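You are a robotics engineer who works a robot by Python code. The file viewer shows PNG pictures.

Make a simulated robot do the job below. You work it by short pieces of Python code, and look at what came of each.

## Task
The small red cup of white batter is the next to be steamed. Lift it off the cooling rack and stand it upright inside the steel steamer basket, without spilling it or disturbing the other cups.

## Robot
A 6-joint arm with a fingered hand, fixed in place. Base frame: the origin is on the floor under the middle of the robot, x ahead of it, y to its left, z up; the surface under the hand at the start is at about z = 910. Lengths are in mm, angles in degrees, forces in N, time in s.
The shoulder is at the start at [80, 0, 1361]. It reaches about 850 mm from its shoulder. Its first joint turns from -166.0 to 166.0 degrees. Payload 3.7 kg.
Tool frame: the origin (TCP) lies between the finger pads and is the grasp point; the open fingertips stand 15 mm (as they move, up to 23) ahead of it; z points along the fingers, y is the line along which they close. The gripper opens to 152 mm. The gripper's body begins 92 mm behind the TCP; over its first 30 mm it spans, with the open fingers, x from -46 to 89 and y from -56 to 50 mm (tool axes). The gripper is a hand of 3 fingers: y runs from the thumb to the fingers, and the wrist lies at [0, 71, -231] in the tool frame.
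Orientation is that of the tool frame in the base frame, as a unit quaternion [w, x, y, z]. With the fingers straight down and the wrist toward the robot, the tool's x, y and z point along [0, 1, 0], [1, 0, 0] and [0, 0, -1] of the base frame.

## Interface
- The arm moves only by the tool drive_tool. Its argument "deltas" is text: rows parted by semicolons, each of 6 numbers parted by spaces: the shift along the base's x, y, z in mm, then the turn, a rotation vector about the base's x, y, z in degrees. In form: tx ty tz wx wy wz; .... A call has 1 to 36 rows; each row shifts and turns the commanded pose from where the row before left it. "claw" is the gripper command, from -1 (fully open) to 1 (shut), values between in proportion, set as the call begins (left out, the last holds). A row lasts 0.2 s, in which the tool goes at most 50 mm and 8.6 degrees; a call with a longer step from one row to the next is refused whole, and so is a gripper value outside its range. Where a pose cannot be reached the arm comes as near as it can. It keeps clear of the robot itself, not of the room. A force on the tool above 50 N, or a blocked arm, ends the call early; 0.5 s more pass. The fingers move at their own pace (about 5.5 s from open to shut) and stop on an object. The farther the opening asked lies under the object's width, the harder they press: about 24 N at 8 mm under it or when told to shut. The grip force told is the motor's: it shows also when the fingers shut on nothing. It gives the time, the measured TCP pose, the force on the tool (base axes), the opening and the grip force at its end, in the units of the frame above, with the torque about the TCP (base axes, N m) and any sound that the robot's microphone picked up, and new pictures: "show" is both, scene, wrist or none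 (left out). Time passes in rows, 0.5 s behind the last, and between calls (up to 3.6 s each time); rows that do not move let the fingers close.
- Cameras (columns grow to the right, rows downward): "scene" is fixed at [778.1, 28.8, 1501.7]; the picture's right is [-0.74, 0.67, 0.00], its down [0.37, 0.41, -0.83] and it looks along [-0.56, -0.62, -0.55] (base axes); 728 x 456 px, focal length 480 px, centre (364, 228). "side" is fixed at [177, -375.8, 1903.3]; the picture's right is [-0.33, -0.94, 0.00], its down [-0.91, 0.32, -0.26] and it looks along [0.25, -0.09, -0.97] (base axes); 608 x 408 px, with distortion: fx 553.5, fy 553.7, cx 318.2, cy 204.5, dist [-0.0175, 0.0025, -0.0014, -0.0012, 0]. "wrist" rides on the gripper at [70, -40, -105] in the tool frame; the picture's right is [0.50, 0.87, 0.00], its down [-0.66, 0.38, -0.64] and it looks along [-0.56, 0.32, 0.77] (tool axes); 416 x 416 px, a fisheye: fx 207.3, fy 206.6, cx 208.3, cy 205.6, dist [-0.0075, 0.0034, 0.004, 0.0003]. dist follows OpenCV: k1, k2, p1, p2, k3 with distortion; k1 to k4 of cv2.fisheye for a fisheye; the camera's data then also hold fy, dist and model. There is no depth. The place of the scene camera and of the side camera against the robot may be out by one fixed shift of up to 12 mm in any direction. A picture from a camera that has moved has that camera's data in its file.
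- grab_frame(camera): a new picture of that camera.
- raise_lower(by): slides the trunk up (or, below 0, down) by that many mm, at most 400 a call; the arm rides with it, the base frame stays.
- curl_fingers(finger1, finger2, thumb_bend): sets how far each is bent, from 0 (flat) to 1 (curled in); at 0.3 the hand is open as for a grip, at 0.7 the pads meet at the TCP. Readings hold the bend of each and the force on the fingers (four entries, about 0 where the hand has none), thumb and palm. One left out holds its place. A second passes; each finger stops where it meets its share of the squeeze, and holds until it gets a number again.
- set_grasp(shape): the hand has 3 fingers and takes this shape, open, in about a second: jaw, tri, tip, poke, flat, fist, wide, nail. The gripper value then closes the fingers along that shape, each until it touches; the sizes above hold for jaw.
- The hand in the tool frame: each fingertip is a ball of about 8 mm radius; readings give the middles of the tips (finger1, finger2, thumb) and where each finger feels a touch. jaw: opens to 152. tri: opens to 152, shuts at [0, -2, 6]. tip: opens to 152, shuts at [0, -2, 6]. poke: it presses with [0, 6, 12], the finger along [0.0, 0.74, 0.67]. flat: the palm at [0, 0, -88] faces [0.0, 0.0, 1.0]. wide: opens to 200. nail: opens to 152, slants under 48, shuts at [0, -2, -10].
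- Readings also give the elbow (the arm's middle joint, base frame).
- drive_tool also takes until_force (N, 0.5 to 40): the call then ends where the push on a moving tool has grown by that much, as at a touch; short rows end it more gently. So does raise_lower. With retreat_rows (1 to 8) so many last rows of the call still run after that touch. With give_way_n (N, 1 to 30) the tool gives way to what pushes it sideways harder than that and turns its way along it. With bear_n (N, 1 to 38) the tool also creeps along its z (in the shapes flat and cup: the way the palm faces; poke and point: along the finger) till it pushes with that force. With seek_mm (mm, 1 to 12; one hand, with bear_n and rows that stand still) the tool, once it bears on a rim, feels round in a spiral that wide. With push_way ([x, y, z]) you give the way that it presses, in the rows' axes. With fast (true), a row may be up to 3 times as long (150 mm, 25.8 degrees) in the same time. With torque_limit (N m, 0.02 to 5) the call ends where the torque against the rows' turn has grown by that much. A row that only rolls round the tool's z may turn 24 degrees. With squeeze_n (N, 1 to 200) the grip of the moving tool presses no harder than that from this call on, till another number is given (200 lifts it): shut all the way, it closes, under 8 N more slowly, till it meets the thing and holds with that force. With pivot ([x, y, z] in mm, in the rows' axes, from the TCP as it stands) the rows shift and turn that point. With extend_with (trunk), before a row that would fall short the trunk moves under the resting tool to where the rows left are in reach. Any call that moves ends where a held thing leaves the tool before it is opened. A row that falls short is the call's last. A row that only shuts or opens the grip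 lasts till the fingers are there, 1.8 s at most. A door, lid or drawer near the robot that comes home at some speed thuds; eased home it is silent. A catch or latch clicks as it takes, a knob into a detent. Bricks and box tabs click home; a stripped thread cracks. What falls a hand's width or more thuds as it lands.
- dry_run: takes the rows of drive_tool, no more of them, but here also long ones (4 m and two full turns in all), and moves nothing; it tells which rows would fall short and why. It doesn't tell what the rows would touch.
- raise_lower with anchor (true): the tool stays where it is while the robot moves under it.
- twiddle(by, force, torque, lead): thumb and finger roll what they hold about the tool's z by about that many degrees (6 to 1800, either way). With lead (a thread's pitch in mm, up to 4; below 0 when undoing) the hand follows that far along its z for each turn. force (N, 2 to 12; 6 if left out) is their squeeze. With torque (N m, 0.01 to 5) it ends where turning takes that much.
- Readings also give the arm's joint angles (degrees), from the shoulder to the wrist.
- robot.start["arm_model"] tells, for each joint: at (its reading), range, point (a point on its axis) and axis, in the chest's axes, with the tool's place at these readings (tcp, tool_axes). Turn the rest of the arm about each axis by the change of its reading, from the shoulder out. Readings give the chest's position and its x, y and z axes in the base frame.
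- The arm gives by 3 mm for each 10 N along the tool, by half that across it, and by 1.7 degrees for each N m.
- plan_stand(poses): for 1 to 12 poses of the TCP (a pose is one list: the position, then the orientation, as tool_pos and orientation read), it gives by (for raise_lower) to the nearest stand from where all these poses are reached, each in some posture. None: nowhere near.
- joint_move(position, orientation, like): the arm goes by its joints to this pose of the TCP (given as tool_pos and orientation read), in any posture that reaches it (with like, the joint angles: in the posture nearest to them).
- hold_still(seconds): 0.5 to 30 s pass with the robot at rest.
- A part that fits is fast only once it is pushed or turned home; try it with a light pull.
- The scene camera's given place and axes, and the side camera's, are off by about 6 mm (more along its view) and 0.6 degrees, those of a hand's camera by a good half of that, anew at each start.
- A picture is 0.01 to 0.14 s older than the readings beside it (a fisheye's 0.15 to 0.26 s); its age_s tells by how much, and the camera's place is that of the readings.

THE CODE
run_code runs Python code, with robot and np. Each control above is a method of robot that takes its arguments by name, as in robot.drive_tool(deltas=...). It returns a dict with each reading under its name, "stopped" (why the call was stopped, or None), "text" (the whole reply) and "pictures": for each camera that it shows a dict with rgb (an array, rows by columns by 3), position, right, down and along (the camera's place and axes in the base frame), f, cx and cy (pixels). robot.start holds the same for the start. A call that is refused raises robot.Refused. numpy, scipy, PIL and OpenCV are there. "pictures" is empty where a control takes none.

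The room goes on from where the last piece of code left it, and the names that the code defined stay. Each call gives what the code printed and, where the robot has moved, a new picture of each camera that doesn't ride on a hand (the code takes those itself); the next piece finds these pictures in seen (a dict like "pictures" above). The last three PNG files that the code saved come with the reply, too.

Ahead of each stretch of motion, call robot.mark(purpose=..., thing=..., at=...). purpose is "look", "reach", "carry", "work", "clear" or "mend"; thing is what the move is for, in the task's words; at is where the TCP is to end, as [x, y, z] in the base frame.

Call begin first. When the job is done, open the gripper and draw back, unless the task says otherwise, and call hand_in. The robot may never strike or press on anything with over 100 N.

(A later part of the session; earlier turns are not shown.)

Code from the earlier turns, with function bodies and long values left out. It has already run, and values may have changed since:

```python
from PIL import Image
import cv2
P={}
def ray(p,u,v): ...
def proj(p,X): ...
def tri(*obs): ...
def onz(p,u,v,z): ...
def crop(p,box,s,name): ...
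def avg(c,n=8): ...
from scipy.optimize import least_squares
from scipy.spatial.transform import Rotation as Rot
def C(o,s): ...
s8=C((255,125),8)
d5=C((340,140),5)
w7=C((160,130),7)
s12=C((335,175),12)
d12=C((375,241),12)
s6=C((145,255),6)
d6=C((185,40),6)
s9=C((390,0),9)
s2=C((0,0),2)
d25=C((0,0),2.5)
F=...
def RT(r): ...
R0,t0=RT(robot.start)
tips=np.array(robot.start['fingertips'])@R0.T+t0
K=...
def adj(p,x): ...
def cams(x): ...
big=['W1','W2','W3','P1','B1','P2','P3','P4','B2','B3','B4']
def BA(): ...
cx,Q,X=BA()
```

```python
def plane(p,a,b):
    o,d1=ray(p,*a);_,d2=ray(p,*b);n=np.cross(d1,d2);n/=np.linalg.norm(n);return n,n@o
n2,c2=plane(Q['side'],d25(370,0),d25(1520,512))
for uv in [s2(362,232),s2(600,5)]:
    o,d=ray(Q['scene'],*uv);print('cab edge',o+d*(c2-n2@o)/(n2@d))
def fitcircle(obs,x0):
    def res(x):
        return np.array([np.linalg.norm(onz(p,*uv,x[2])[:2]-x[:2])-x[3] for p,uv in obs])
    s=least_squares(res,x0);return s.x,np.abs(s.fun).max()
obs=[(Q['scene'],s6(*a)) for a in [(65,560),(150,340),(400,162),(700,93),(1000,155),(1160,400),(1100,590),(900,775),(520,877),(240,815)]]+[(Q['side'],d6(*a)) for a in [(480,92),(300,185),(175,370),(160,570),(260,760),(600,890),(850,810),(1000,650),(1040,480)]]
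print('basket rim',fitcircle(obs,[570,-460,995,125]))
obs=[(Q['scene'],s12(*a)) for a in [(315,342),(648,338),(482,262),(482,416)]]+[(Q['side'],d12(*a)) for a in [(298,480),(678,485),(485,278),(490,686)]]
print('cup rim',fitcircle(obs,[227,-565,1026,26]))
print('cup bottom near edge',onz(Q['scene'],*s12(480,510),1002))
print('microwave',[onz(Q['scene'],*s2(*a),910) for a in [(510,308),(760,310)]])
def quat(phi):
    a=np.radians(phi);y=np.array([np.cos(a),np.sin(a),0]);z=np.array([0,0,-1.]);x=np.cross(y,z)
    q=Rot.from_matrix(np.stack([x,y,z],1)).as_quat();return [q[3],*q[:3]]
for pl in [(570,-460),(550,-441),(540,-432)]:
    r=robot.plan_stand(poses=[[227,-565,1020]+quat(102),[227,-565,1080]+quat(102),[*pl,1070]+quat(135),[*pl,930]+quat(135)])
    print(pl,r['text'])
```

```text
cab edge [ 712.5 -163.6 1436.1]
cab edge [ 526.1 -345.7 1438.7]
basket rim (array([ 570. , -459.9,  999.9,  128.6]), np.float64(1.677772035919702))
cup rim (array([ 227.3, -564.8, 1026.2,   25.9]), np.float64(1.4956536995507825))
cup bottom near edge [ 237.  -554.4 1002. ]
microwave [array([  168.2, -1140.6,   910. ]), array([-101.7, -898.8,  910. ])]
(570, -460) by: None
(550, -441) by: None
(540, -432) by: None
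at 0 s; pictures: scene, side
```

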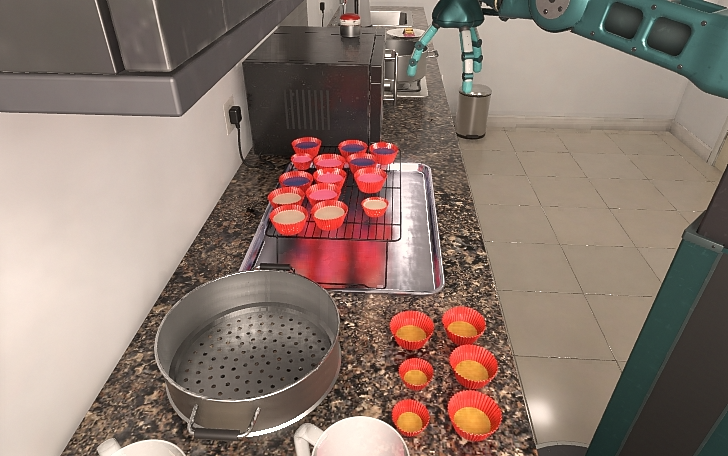

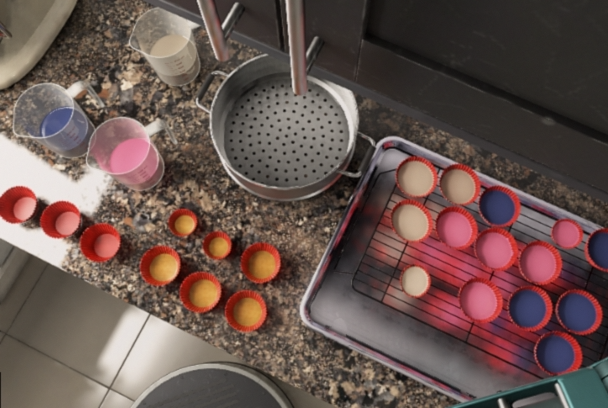

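```python
am=robot.start['arm_model']
def FK(q):
    R=np.eye(3);t=np.zeros(3);pts=[]
    for i in range(7):
        a=np.array(am['axis'][i]);p=np.array(am['point'][i]);pts.append(R@p+t)
        Ri=Rot.from_rotvec(a*np.radians(q[i]-am['at'][i])).as_matrix()
        t=t+R@(p-Ri@p);R=R@Ri
    return R@np.array(am['tool_axes']).T,R@np.array(am['tcp'])+t,np.array(pts)
def Rphi(phi):
    a=np.radians(phi);y=np.array([np.cos(a),np.sin(a),0]);z=np.array([0,0,-1.]);return np.stack([np.cross(y,z),y,z],1)
def IK(p,R,q0,h=1361.2):
    ch=np.array([-1.1,1.1,h])
    def res(q):
        Rq,t,_=FK(q);return np.r_[t+ch-p,Rot.from_matrix(Rq@R.T).as_rotvec()*300,(q-q0)*1e-3]
    s=least_squares(res,q0);return s.x,np.linalg.norm(s.fun[:6])
q=np.array(am['at'])
for s in np.linspace(0,1,11):
    p=t0+(np.array([227,-565,1100])-t0)*s;q,e=IK(p,Rphi(102*s),q);print(p,round(102*s),q,round(e,1))
for s in np.linspace(0,1,6):
    p=np.array([227,-565,1100])+(np.array([550,-441,1060])-[227,-565,1100])*s;q,e=IK(p,Rphi(102+33*s),q);print(p,q,round(e,1))
for p in [[227,-565,1020],[550,-441,1070],[550,-441,930]]:
    print(p,[(phi,robot.plan_stand(poses=[p+quat(phi)])['text']) for phi in (0,30,60,80,102,135,170)])
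```

```text
[ -12.3 -599.6 1225.2] 0 [  92.    93.1    0.    13.5  -40.9 -101.2 -102.2] 1.3
[  11.6 -596.1 1212.7] 10 [  89.8   80.4    0.    40.4  -41.5 -107.3 -117.7] 0.0
[  35.6 -592.7 1200.2] 20 [  87.7   74.5    0.    51.8  -39.7 -107.  -126.8] 0.0
[  59.5 -589.2 1187.6] 31 [  85.7   70.     0.    59.8  -36.8 -105.7 -134.3] 0.0
[  83.4 -585.8 1175.1] 41 [  83.9   66.3    0.    65.9  -33.  -104.1 -141.1] 0.0
[ 107.4 -582.3 1162.6] 51 [  82.2   63.1    0.    70.5  -28.7 -102.1 -147.3] 0.0
[ 131.3 -578.8 1150.1] 61 [  80.5   60.3    0.    74.   -23.8 -100.1 -153.3] 0.0
[ 155.2 -575.4 1137.6] 71 [  79.    58.     0.    76.5  -18.7  -97.9 -159.2] 0.0
[ 179.1 -571.9 1125. ] 82 [  77.6   56.     0.    77.9  -13.2  -95.6 -165.1] 0.0
[ 203.1 -568.5 1112.5] 92 [  76.3   54.4    0.    78.3   -7.6  -93.3 -171.3] 0.0
[ 227. -565. 1100.] 102 [  75.    53.2    0.    77.8   -1.9  -91.1 -177.7] 0.0
[ 227. -565. 1100.] [  75.    53.2    0.    77.8   -1.9  -91.1 -177.7] 0.0
[ 291.6 -540.2 1092. ] [  68.2   51.9    0.    78.9   -2.1  -90.8 -177.6] 0.0
[ 356.2 -515.4 1084. ] [  61.4   51.8    0.    77.    -2.2  -88.8 -177.3] 0.0
[ 420.8 -490.6 1076. ] [  54.8   53.2    0.    71.9   -2.2  -85.1 -177.2] 0.0
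[ 485.4 -465.8 1068. ] [  48.6   56.3    0.    63.    -1.9  -79.4 -177.4] 0.0
[ 550. -441. 1060.] [  43.    62.1    0.    48.2   -1.4  -70.4 -178. ] 0.0
[227, -565, 1020] [(0, 'by: None'), (30, 'by: -100.0'), (60, 'by: -100.0'), (80, 'by: -100.0'), (102, 'by: None'), (135, 'by: -100.0'), (170, 'by: -100.0')]
[550, -441, 1070] [(0, 'by: None'), (30, 'by: None'), (60, 'by: None'), (80, 'by: None'), (102, 'by: None'), (135, 'by: None'), (170, 'by: None')]
[550, -441, 930] [(0, 'by: None'), (30, 'by: None'), (60, 'by: None'), (80, 'by: None'), (102, 'by: None'), (135, 'by: None'), (170, 'by: None')]
at 0 s; pictures: scene, side
```

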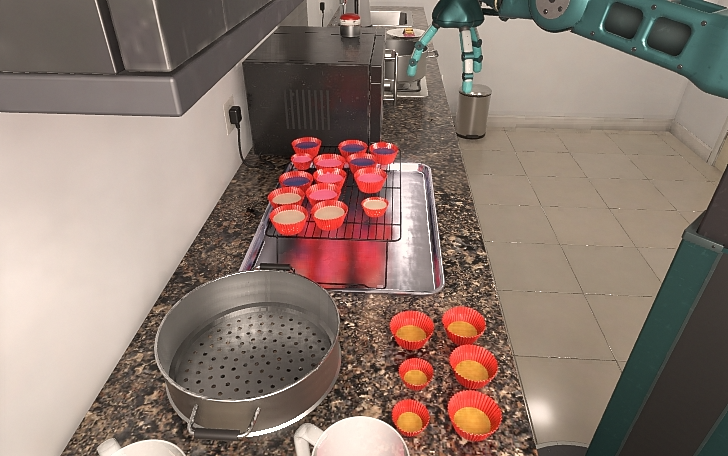

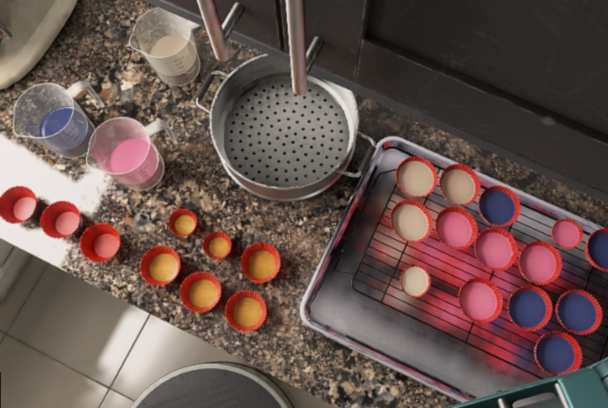

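```python
B=np.array([570,-460.]);u=np.array([80,0])-B;u=u/np.linalg.norm(u)
for off in (0,20,40,55):
    pl=B+u*off
    for phi in (105,112,120):
        out=[]
        for z,h in ((1060,1361),(932,1361),(1060,1240),(932,1240)):
            qq,e=IK(np.r_[pl,z],Rphi(phi),np.array([43,62,0,48,-10,-70,-165.]),h);out.append((int(qq[3]),int(qq[6]),round(e)))
        print(off,phi,out,[robot.plan_stand(poses=[[*pl,z]+quat(phi)])['text'] for z in (1060,932)])
print(robot.dry_run(deltas="239 35 -125 0 0 82; 0 0 -80 0 0 0; 0 0 55 0 0 0; 310 135 0 0 0 33; 0 0 -143 0 0 0")['text'])
```

```text
0 105 [(13, -137, 9), (13, -129, 32), (13, -142, 8), (13, -137, 10)] ['by: None', 'by: None']
0 112 [(13, -145, 6), (13, -139, 29), (13, -150, 4), (13, -145, 6)] ['by: None', 'by: None']
0 120 [(13, -156, 3), (13, -151, 26), (13, -159, 1), (13, -156, 3)] ['by: None', 'by: None']
20 105 [(32, -142, 0), (13, -129, 17), (34, -147, 0), (31, -142, 0)] ['by: None', 'by: None']
20 112 [(37, -151, 0), (13, -139, 13), (38, -155, 0), (36, -150, 0)] ['by: None', 'by: None']
20 120 [(40, -160, 0), (13, -151, 10), (42, -163, 0), (39, -160, 0)] ['by: None', 'by: None']
40 105 [(48, -146, 0), (13, -130, 1), (49, -150, 0), (48, -145, 0)] ['by: -100.0', 'by: -200.0']
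40 112 [(51, -153, 0), (25, -143, 0), (52, -157, 0), (50, -153, 0)] ['by: 0.0', 'by: -200.0']
40 120 [(53, -162, 0), (30, -155, 0), (54, -164, 0), (53, -161, 0)] ['by: 0.0', 'by: -200.0']
55 105 [(57, -147, 0), (37, -137, 0), (58, -152, 0), (56, -147, 0)] ['by: 0.0', 'by: -200.0']
55 112 [(59, -154, 0), (41, -146, 0), (60, -158, 0), (58, -154, 0)] ['by: 0.0', 'by: -200.0']
55 120 [(61, -163, 0), (43, -157, 0), (62, -165, 0), (60, -162, 0)] ['by: 0.0', 'by: -200.0']
every row is in reach
fingertips at the last pose, as now bent (base frame): [[453.0, -422.0, 925.0], [585.0, -360.0, 925.0], [572.0, -505.0, 925.0]]
at 0 s; pictures: scene, side
```

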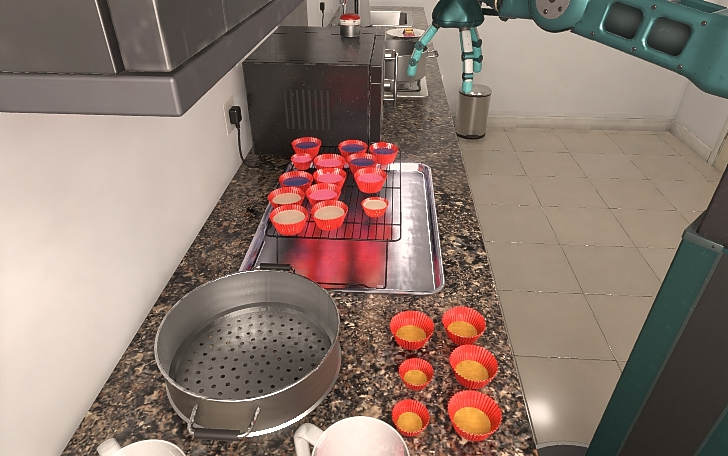

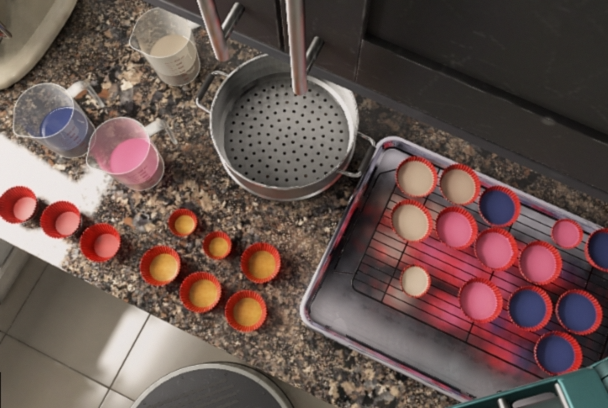

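```python
def rows(D): return "; ".join(" ".join("%.3f"%v for v in d) for d in D)
def ease(n):
    s=np.linspace(0,1,n+1);return s*s*(3-2*s)
def line(r,p,phi,n):
    R,t=RT(r);w=Rot.from_matrix(Rphi(phi)@R.T).as_rotvec(degrees=True)
    return np.diff(ease(n))[:,None]*np.r_[np.array(p)-t,w]
robot.mark(purpose="reach",thing="small red cup of white batter",at=[227,-565,1075])
r=robot.raise_lower(by=-100);print(r['stopped'],r['tool_pos'],r['chest position'])
if not r['stopped']:
    D=line(r,[227,-565,1075],82,16)
    d=robot.dry_run(deltas=rows(D));print(d['text'])
    if 'every row is in reach' in d['text']:
        r=robot.drive_tool(deltas=rows(D),claw=0.0);print(r['text'])
        P1={c:avg(c,6) for c in ['scene','side','wrist']}
        crop(P1['wrist'],(0,0,416,416),3,'a.png');crop(P1['scene'],(300,100,460,250),7,'b.png')
```

```text
None [-12.3, -599.4, 1124.1] [0.8, 1.0, 1261.0]
every row is in reach
fingertips at the last pose, as now bent (base frame): [[160.0, -513.0, 1069.0], [305.0, -533.0, 1069.0], [215.0, -648.0, 1069.0]]
time: 5.2
tool_pos: [227.6, -565.2, 1074.6]
orientation: [0.001, 0.07, 0.998, 0.001]
ft_force: [0.6, -0.9, -0.1]
ft_torque: [-0.02, 0.01, 0.01]
finger_gap: 75.8
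grasp_force: 0.0
shape: jaw
bend: [0.5, 0.5, 0.5]
finger forces: [0.0, 0.0, 0.1, 0.0, 0.0, 0.0]
fingertips: [[40.5, 23.0, 5.3], [-39.0, 22.8, 6.2], [0.4, -47.2, 6.1]]
joint angles: [72.5, 62.4, 0.0, 75.8, -16.2, -100.7, -163.0]
elbow: [175.9, -303.2, 1133.2]
joints allow a turn about the tool's z of: [80.0, -10.0]
trunk travel left (down, up): [-621.0, 219.0]
chest position: [1.1, 0.7, 1261.0]
chest axes: [[1.0, 0.0, -0.0002], [0.0, 1.0, 0.0002], [0.0002, -0.0002, 1.0]]
at 5 s; pictures: scene, side, a.png, b.png
```

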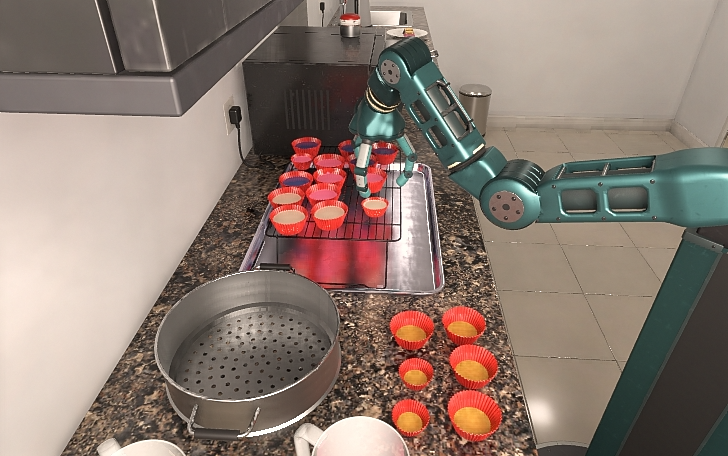

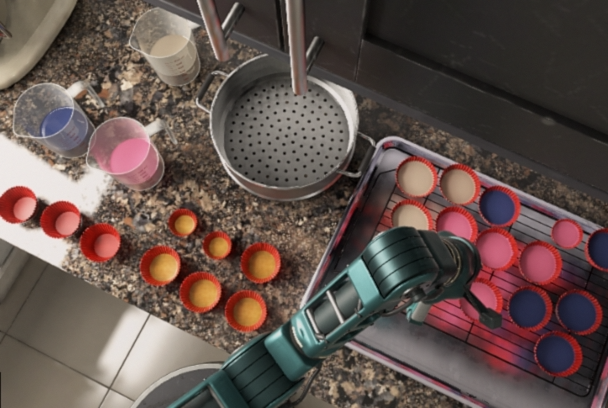

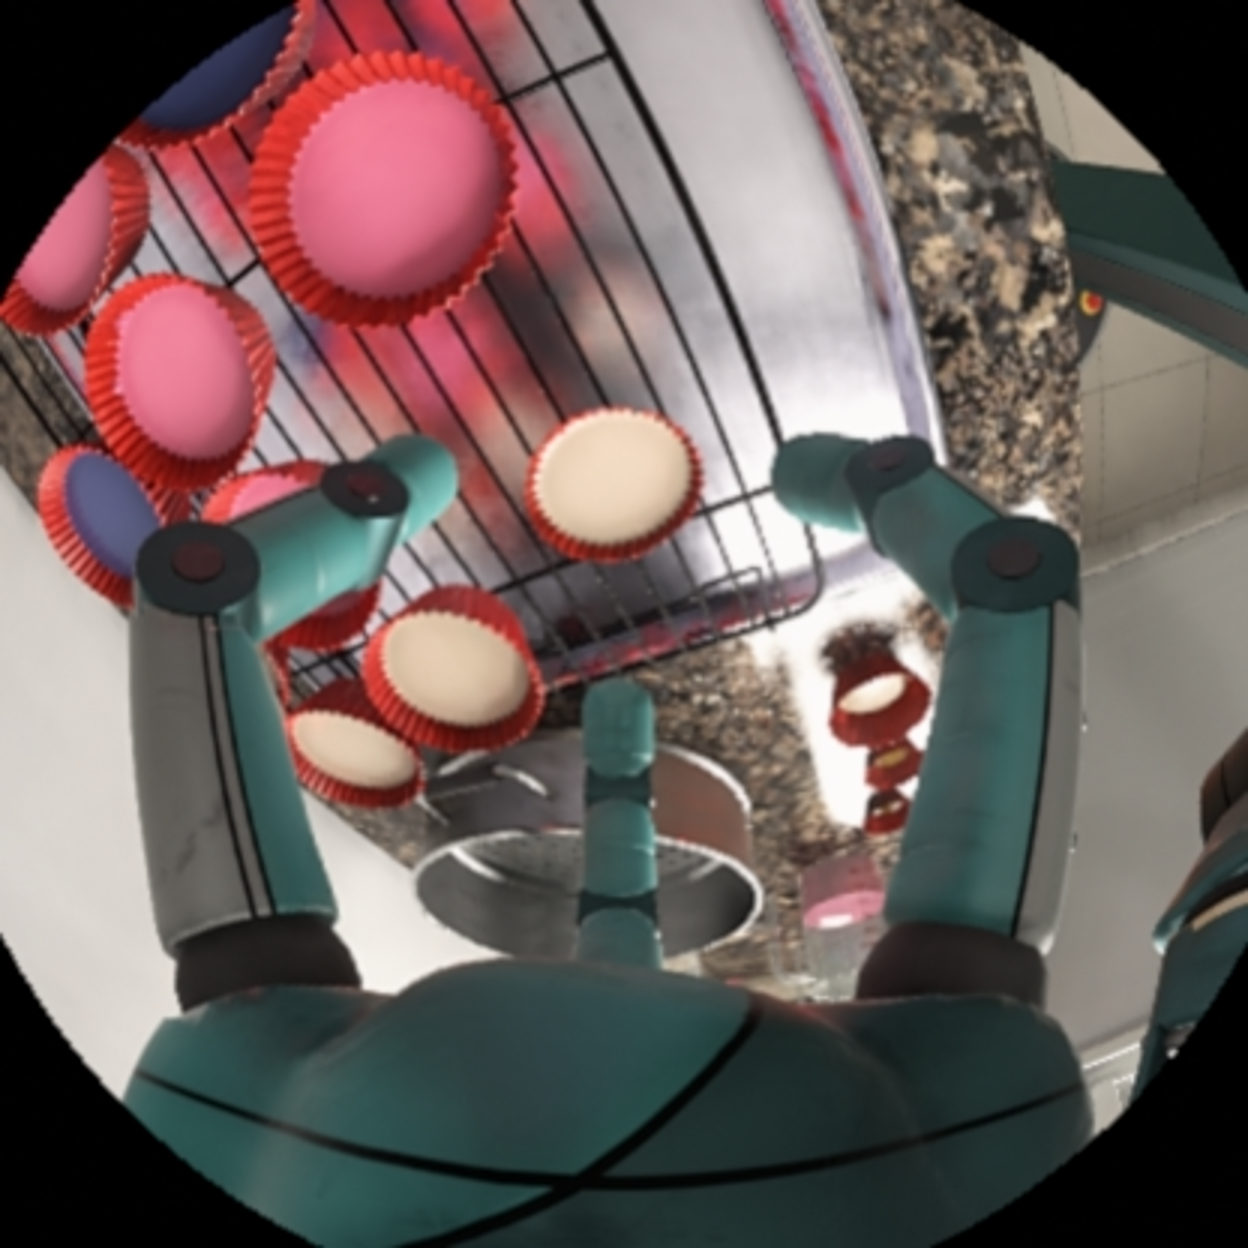

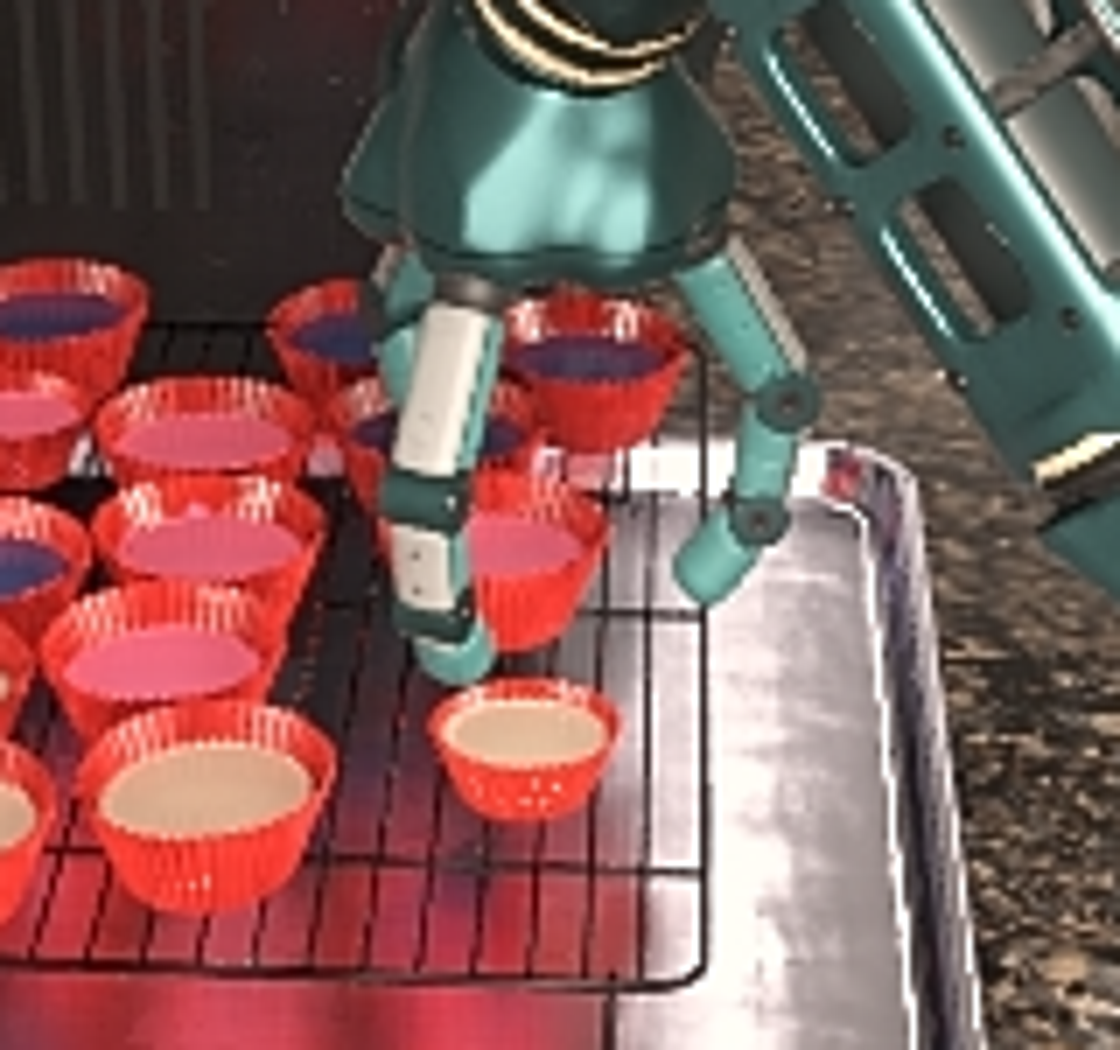

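```python
P['w1']=P1['wrist'];w3=C((0,0),3);s7=C((300,100),7)
R1,t1=RT(r);tips1=np.array(r['fingertips'])@R1.T+t1
Qw=adj(P['w1'],cx[12:18])
def cfix(p,pts,z):
    A=np.array([onz(p,*uv,z)[:2] for uv in pts])
    s=least_squares(lambda x:np.linalg.norm(A-x[:2],axis=1)-x[2],np.r_[A.mean(0),30]);return s.x,np.abs(s.fun).max()
rimT=[w3(*a) for a in [(526,490),(548,432),(615,404),(680,425),(704,475),(680,532),(610,563),(550,543)]]
rimP4=[w3(*a) for a in [(248,200),(290,95),(395,50),(490,95),(518,180),(480,275),(375,326),(285,290)]]
for n,rim in (('T',rimT),('P4',rimP4)):
    c,e=cfix(Qw,rim,X[n][2]);print(n,c,e,X[n]);F[n]['w1']=tuple(proj(Qw,np.r_[c[:2],X[n][2]])[0])
F['r2']['w1']=w3(612,54)
K+=[('scene',tips1[0],s7(708,570)),('scene',tips1[1],s7(457,650)),('w1',tips1[0],w3(812,475)),('w1',tips1[1],w3(619,710)),('w1',tips1[2],w3(418,476))]
for c,p,uv in K[-5:]: print(c,proj(Q.get(c,Qw),p),uv)
cx,Q,X=BA()
im=cv2.resize(P['w1']['rgb'],None,fx=3,fy=3,interpolation=cv2.INTER_CUBIC)
a=np.linspace(0,2*np.pi,40)
for p in proj(Q['w1'],np.r_[X['T']+26*np.c_[np.cos(a),np.sin(a),0*a],tips1]): cv2.circle(im,tuple(int(round(v)) for v in (p+.5)*3),2,(0,255,0),-1)
Image.fromarray(im[300:850,300:950]).resize((1300,1100)).save('a.png')
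```

```text
T [ 233.2 -564.5   25.6] 1.2588718384514976 [ 227.2 -564.7 1025.9]
P4 [ 172.5 -648.    34.5] 0.2845361289192496 [ 164.7 -647.  1033.9]
scene [[399.2 182.4]] (400.6428571428571, 180.92857142857144)
scene [[364.5 194. ]] (364.7857142857143, 192.35714285714286)
w1 [[270.4 155.3]] (270.1666666666667, 157.83333333333334)
w1 [[206.1 231.6]] (205.83333333333334, 236.16666666666666)
w1 [[139.8 154.5]] (138.83333333333334, 158.16666666666666)
cost 30.450328622244392 86
[[ -7.2  -1.8 -13.8  -0.1  -0.6  -0.5]
 [ -2.2  -1.   -2.8   0.1   0.5   0.2]
 [  0.4   1.7   0.2  -0.3   0.7   0.6]]
T [ 232.3 -563.5 1024.5] [0.8 0.6 1.3]
W1 [ 392.  -628.7 1033.1] [1.4 1.4 1.4]
W2 [ 324.5 -592.8 1032.9] [1.3 1.2 1.4]
W3 [ 355.2 -691.5 1033.1] [1.4 1.4 1.5]
P1 [ 289.3 -657.4 1032.5] [1.2 1.1 1.4]
B1 [ 299.1 -738.9 1033. ] [1.3 1.4 1.5]
P2 [ 236.3 -703.8 1033. ] [1.1 1.2 1.4]
P3 [ 191.7 -762.  1032.7] [1.2 1.4 1.4]
sp [ 221.  -828.5 1024.1] [1.4 1.8 2. ]
P4 [ 170.2 -647.1 1032.8] [0.7 0.8 1.3]
B2 [ 132.1 -715.7 1032.5] [1.  1.2 1.4]
B3 [ 100.5 -786.2 1032.9] [1.2 1.5 1.5]
B4 [  54.  -727.4 1032.7] [1.1 1.3 1.4]
r1 [ 220.8 -504.8  998.3] [1.1 1.1 1.4]
r2 [ 117.4 -609.2  998.3] [0.8 0.7 1.4]
hole [ 579.6 -457.7  916.9] [2.1 2.1 2.3]
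h1 [ 714.8 -362.   981. ] [2.5 2.5 2.5]
h2 [ 675.5 -325.1  979.9] [2.3 2.5 2.4]
h3 [ 482.9 -591.9  981. ] [1.8 1.7 2.1]
h4 [ 445.6 -553.7  981.8] [1.6 1.6 2. ]
y0 [ 358.3 -336.7  940.5] [1.5 1.7 2.1]
y1 [ 287.1 -286.3  941.3] [1.5 1.7 2.1]
y2 [ 415.5 -273.1  934.5] [1.7 2.  2.2]
y3 [ 343.8 -222.7  941.9] [1.7 2.  2.2]
y4 [ 475.4 -226.4  935.6] [1.9 2.2 2.3]
y5 [ 411.  -168.8  943. ] [1.9 2.3 2.3]
at 5 s; pictures: a.png
```

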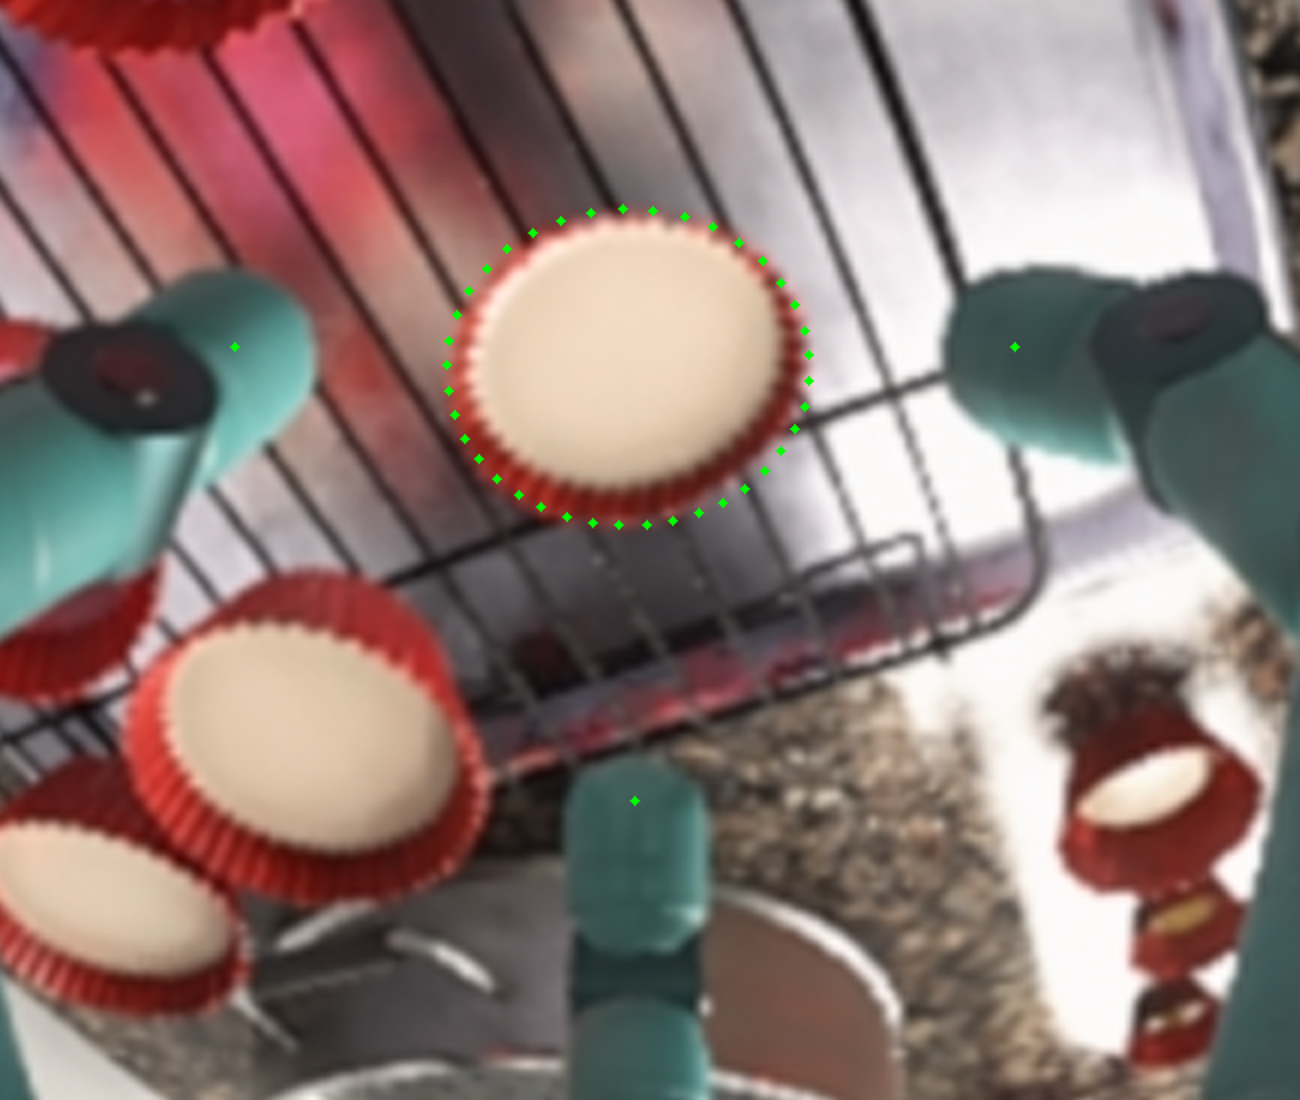

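```python
G=[232.3,-563.5,1019.5]
robot.mark(purpose="reach",thing="small red cup of white batter",at=G)
r=robot.drive_tool(deltas=rows(line(r,G,82,8)),until_force=5);print(r['text'])
P2={c:avg(c,6) for c in ['scene','wrist']}
crop(P2['wrist'],(0,0,416,416),3,'a.png');crop(P2['scene'],(325,155,425,245),11,'b.png')
```

```text
time: 8.1
tool_pos: [232.2, -564.3, 1019.4]
orientation: [-0.001, 0.069, 0.998, -0.002]
ft_force: [0.4, -0.4, 0.4]
ft_torque: [-0.02, 0.0, -0.01]
finger_gap: 75.8
grasp_force: 0.1
shape: jaw
bend: [0.5, 0.5, 0.5]
finger forces: [0.1, 0.1, 0.0, 0.0, 0.1, 0.0]
fingertips: [[40.5, 23.0, 5.3], [-39.0, 22.8, 6.2], [0.4, -47.2, 6.1]]
joint angles: [71.8, 55.9, 0.0, 76.7, -16.7, -95.1, -161.0]
elbow: [176.4, -287.6, 1099.4]
joints allow a turn about the tool's z of: [80.0, -10.0]
trunk travel left (down, up): [-621.0, 219.0]
chest position: [0.9, 0.6, 1261.0]
chest axes: [[1.0, 0.0, 0.0], [0.0, 1.0, 0.0002], [0.0, -0.0002, 1.0]]
at 8 s; pictures: scene, side, a.png, b.png
```

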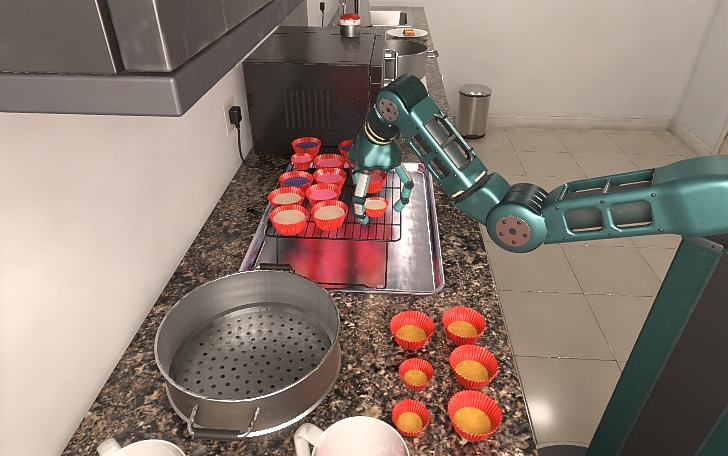

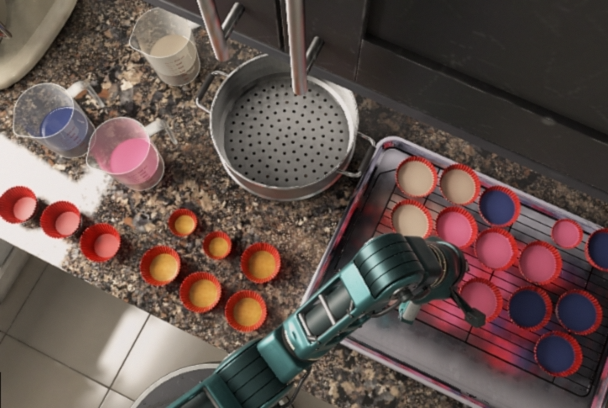

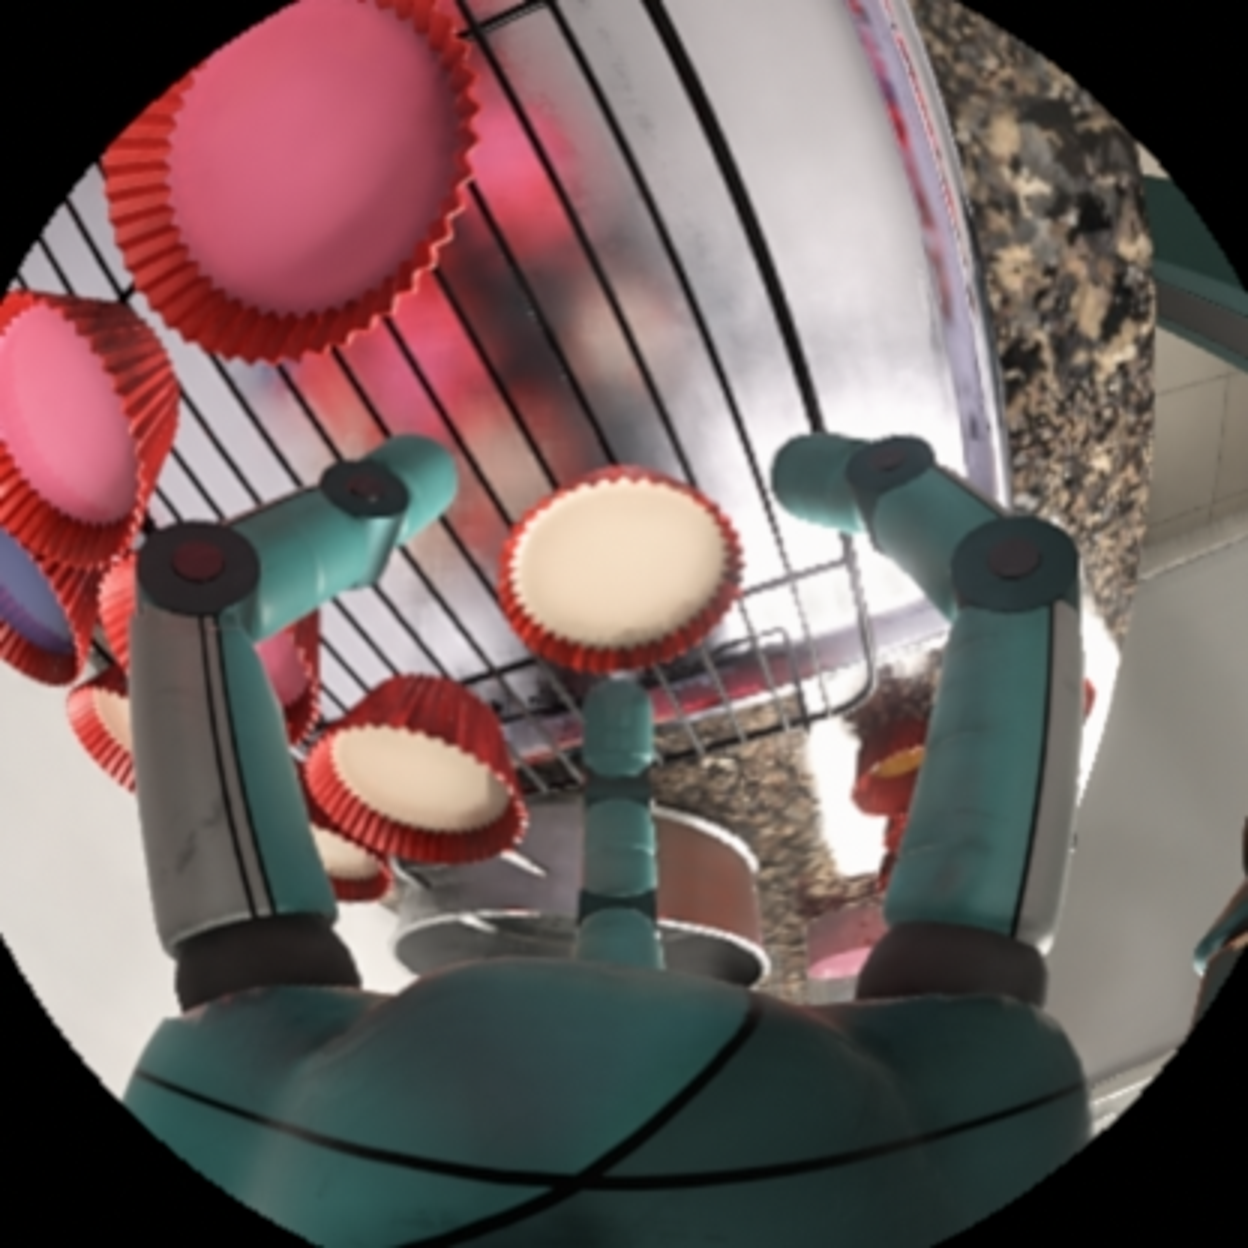

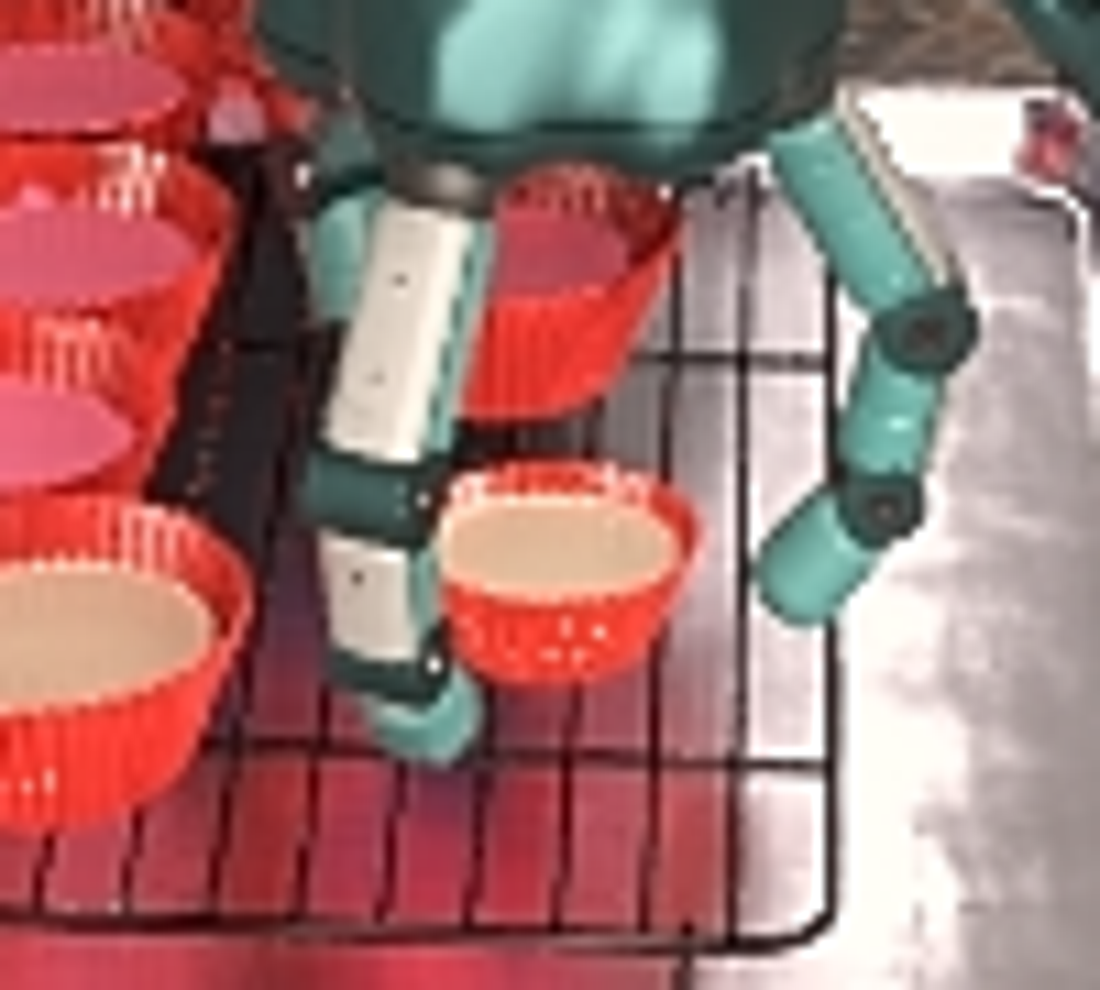

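```python
Qw2=adj(P2['wrist'],cx[12:18])
rim2=[w3(*a) for a in [(499,575),(530,503),(620,465),(705,490),(744,560),(708,635),(615,673),(530,645)]]
print(cfix(Qw2,rim2,1024.5))
print(fitcircle([(Q['w1'],a) for a in rimT]+[(Qw2,a) for a in rim2],[232,-563,1024,25]))
R2,t2=RT(r);tips2=np.array(r['fingertips'])@R2.T+t2;print(tips2,tips2.mean(0))
s11=C((325,155),11);print(proj(Q['scene'],tips2),s11(803,580),s11(425,712))
obs=[(Q['scene'],s6(*a)) for a in [(65,560),(150,340),(400,162),(700,93),(1000,155),(1160,400),(1100,590),(900,775),(520,877),(240,815)]]+[(Q['side'],d6(*a)) for a in [(480,92),(300,185),(175,370),(160,570),(260,760),(600,890),(850,810),(1000,650),(1040,480)]]
print('basket rim',fitcircle(obs,[570,-460,995,125]))
```

```text
(array([ 228.4, -565. ,   25.5]), np.float64(1.2949871618444533))
(array([ 239.5, -560.6, 1009.1,   28.9]), np.float64(1.8061681694679663))
[[ 195.2 -536.  1014.1]
 [ 274.  -547.1 1013. ]
 [ 225.3 -611.  1013.5]] [ 231.5 -564.7 1013.5]
[[397.9 206.2]
 [364.6 218.5]
 [361.7 197.3]] (397.5, 207.22727272727272) (363.1363636363636, 219.22727272727275)
basket rim (array([ 579.3, -457.9,  999.2,  130.1]), np.float64(1.6471451724925714))
at 8 s; pictures: none, as the robot has not moved
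```

```python
np.set_printoptions(precision=3)
for p,(R,t) in ((P['wrist'],(R0,t0)),(P1['wrist'],(R1,t1)),(P2['wrist'],(R2,t2))):
    print(R.T@(p['position']-t),R.T@p['along'],R.T@p['right'])
np.set_printoptions(precision=1)
rimP4b=[w3(*a) for a in [(104,190),(130,280),(200,345),(280,364),(370,330),(440,260),(478,130),(465,30)]]
rimW2a=[w3(*a) for a in [(364,665),(390,622),(440,611),(510,640),(544,695),(520,738),(465,751),(395,722)]]
rimW2b=[w3(*a) for a in [(306,768),(335,732),(390,725),(480,755),(528,815),(500,853),(440,863),(350,830)]]
for dz in (0,-5,-10):
    print(dz,'T',cfix(Q['w1'],rimT,1024.5+dz)[0],cfix(Qw2,rim2,1024.5+dz)[0],'P4',cfix(Q['w1'],rimP4,1033+dz)[0],cfix(Qw2,rimP4b,1033+dz)[0],'W2',cfix(Q['w1'],rimW2a,1033+dz)[0],cfix(Qw2,rimW2b,1033+dz)[0])
im=cv2.resize(P2['wrist']['rgb'],None,fx=3,fy=3,interpolation=cv2.INTER_CUBIC)
cir=np.c_[np.cos(a),np.sin(a),0*a]
for p in proj(Qw2,np.r_[X['T']+25.5*cir,X['P4']+35*cir,X['W2']+35*cir,X['P2']+35*cir,tips2,[X['r1']]]): cv2.circle(im,tuple(int(round(v)) for v in (p+.5)*3),3,(0,255,0),-1)
Image.fromarray(im).save('a.png')
print(tri((Q['w1'],*w3(783,484)),(Qw2,*w3(850,560))),X['r1'])
```

```text
[  71.253  -40.347 -104.144] [-0.558  0.322  0.765] [ 0.499  0.867 -0.001]
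[  70.475  -40.033 -106.117] [-0.557  0.322  0.766] [0.501 0.866 0.   ]
[  70.096  -40.031 -104.615] [-0.558  0.321  0.765] [0.5   0.866 0.002]
0 T [ 232.2 -563.4   25.9] [ 228.4 -565.    25.5] P4 [ 170.6 -647.1   34.4] [ 167.5 -645.7   33.9] W2 [ 322.9 -590.3   34.7] [ 316.9 -592.7   34.3]
-5 T [ 234.8 -562.4   26.7] [ 231.8 -563.6   26.8] P4 [ 171.2 -648.9   35.5] [ 168.  -648.5   35.7] W2 [ 328.6 -590.1   35.9] [ 325.5 -592.7   36.2]
-10 T [ 237.3 -561.4   27.5] [ 235.3 -562.2   28. ] P4 [ 171.8 -650.7   36.7] [ 168.5 -651.4   37.5] W2 [ 334.3 -590.    37. ] [ 334.  -592.7   38.1]
(array([ 219.9, -505.2,  997.9]), [np.float64(2.184688808191112), np.float64(2.1846888081910296)]) [ 220.8 -504.8  998.3]
at 8 s; pictures: a.png
```

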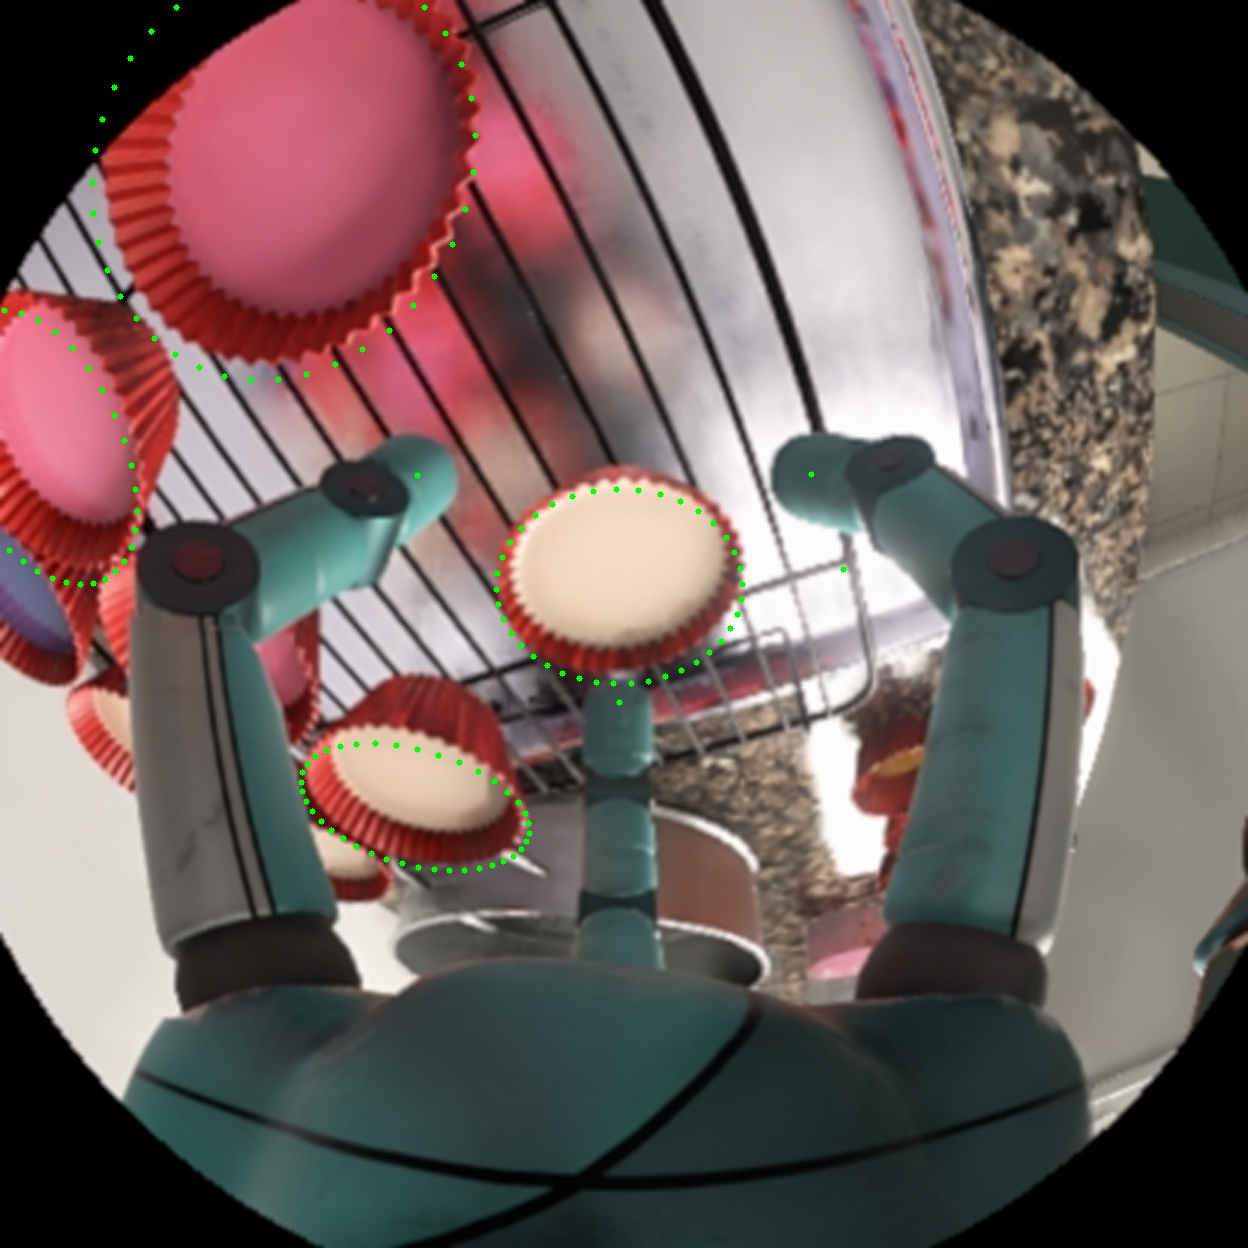

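```python
robot.mark(purpose="reach",thing="small red cup of white batter",at=[230.2,-564.3,1019.2])
r=robot.drive_tool(deltas=rows([[-1,0,-0.1,0,0,0]]*2+[[0]*6]*10),claw=0.56,squeeze_n=3);print(r['text'])
P3={c:avg(c,4) for c in ['scene','wrist']}
crop(P3['wrist'],(80,80,336,336),4,'a.png');crop(P3['scene'],(325,155,425,245),11,'b.png')
```

```text
time: 10.5
tool_pos: [228.9, -562.9, 1019.7]
orientation: [-0.001, 0.069, 0.998, -0.002]
ft_force: [0.3, 0.2, 0.1]
mean force: [0.06, -0.12, 0.02]
ft_torque: [0.03, -0.02, 0.0]
finger_gap: 40.2
grasp_force: 3.3
shape: jaw
bend: [0.6, 0.6, 0.59]
finger forces: [2.5, 2.2, 0.0, 0.0, 2.2, 0.0]
fingertips: [[23.8, 14.0, 5.9], [-23.4, 14.6, 6.4], [-0.1, -27.9, 5.8]]
touch: [[19.2, 10.1, 3.7], [-20.3, 9.7, 4.4], [0.0, -21.2, 4.1]]
joint angles: [72.1, 55.7, 0.0, 77.2, -16.5, -95.3, -161.3]
elbow: [175.1, -285.3, 1096.0]
joints allow a turn about the tool's z of: [80.0, -10.0]
trunk travel left (down, up): [-621.0, 219.0]
chest position: [0.9, 0.6, 1261.0]
chest axes: [[1.0, 0.0, 0.0], [0.0, 1.0, 0.0002], [0.0, -0.0002, 1.0]]
at 11 s; pictures: scene, side, a.png, b.png
```

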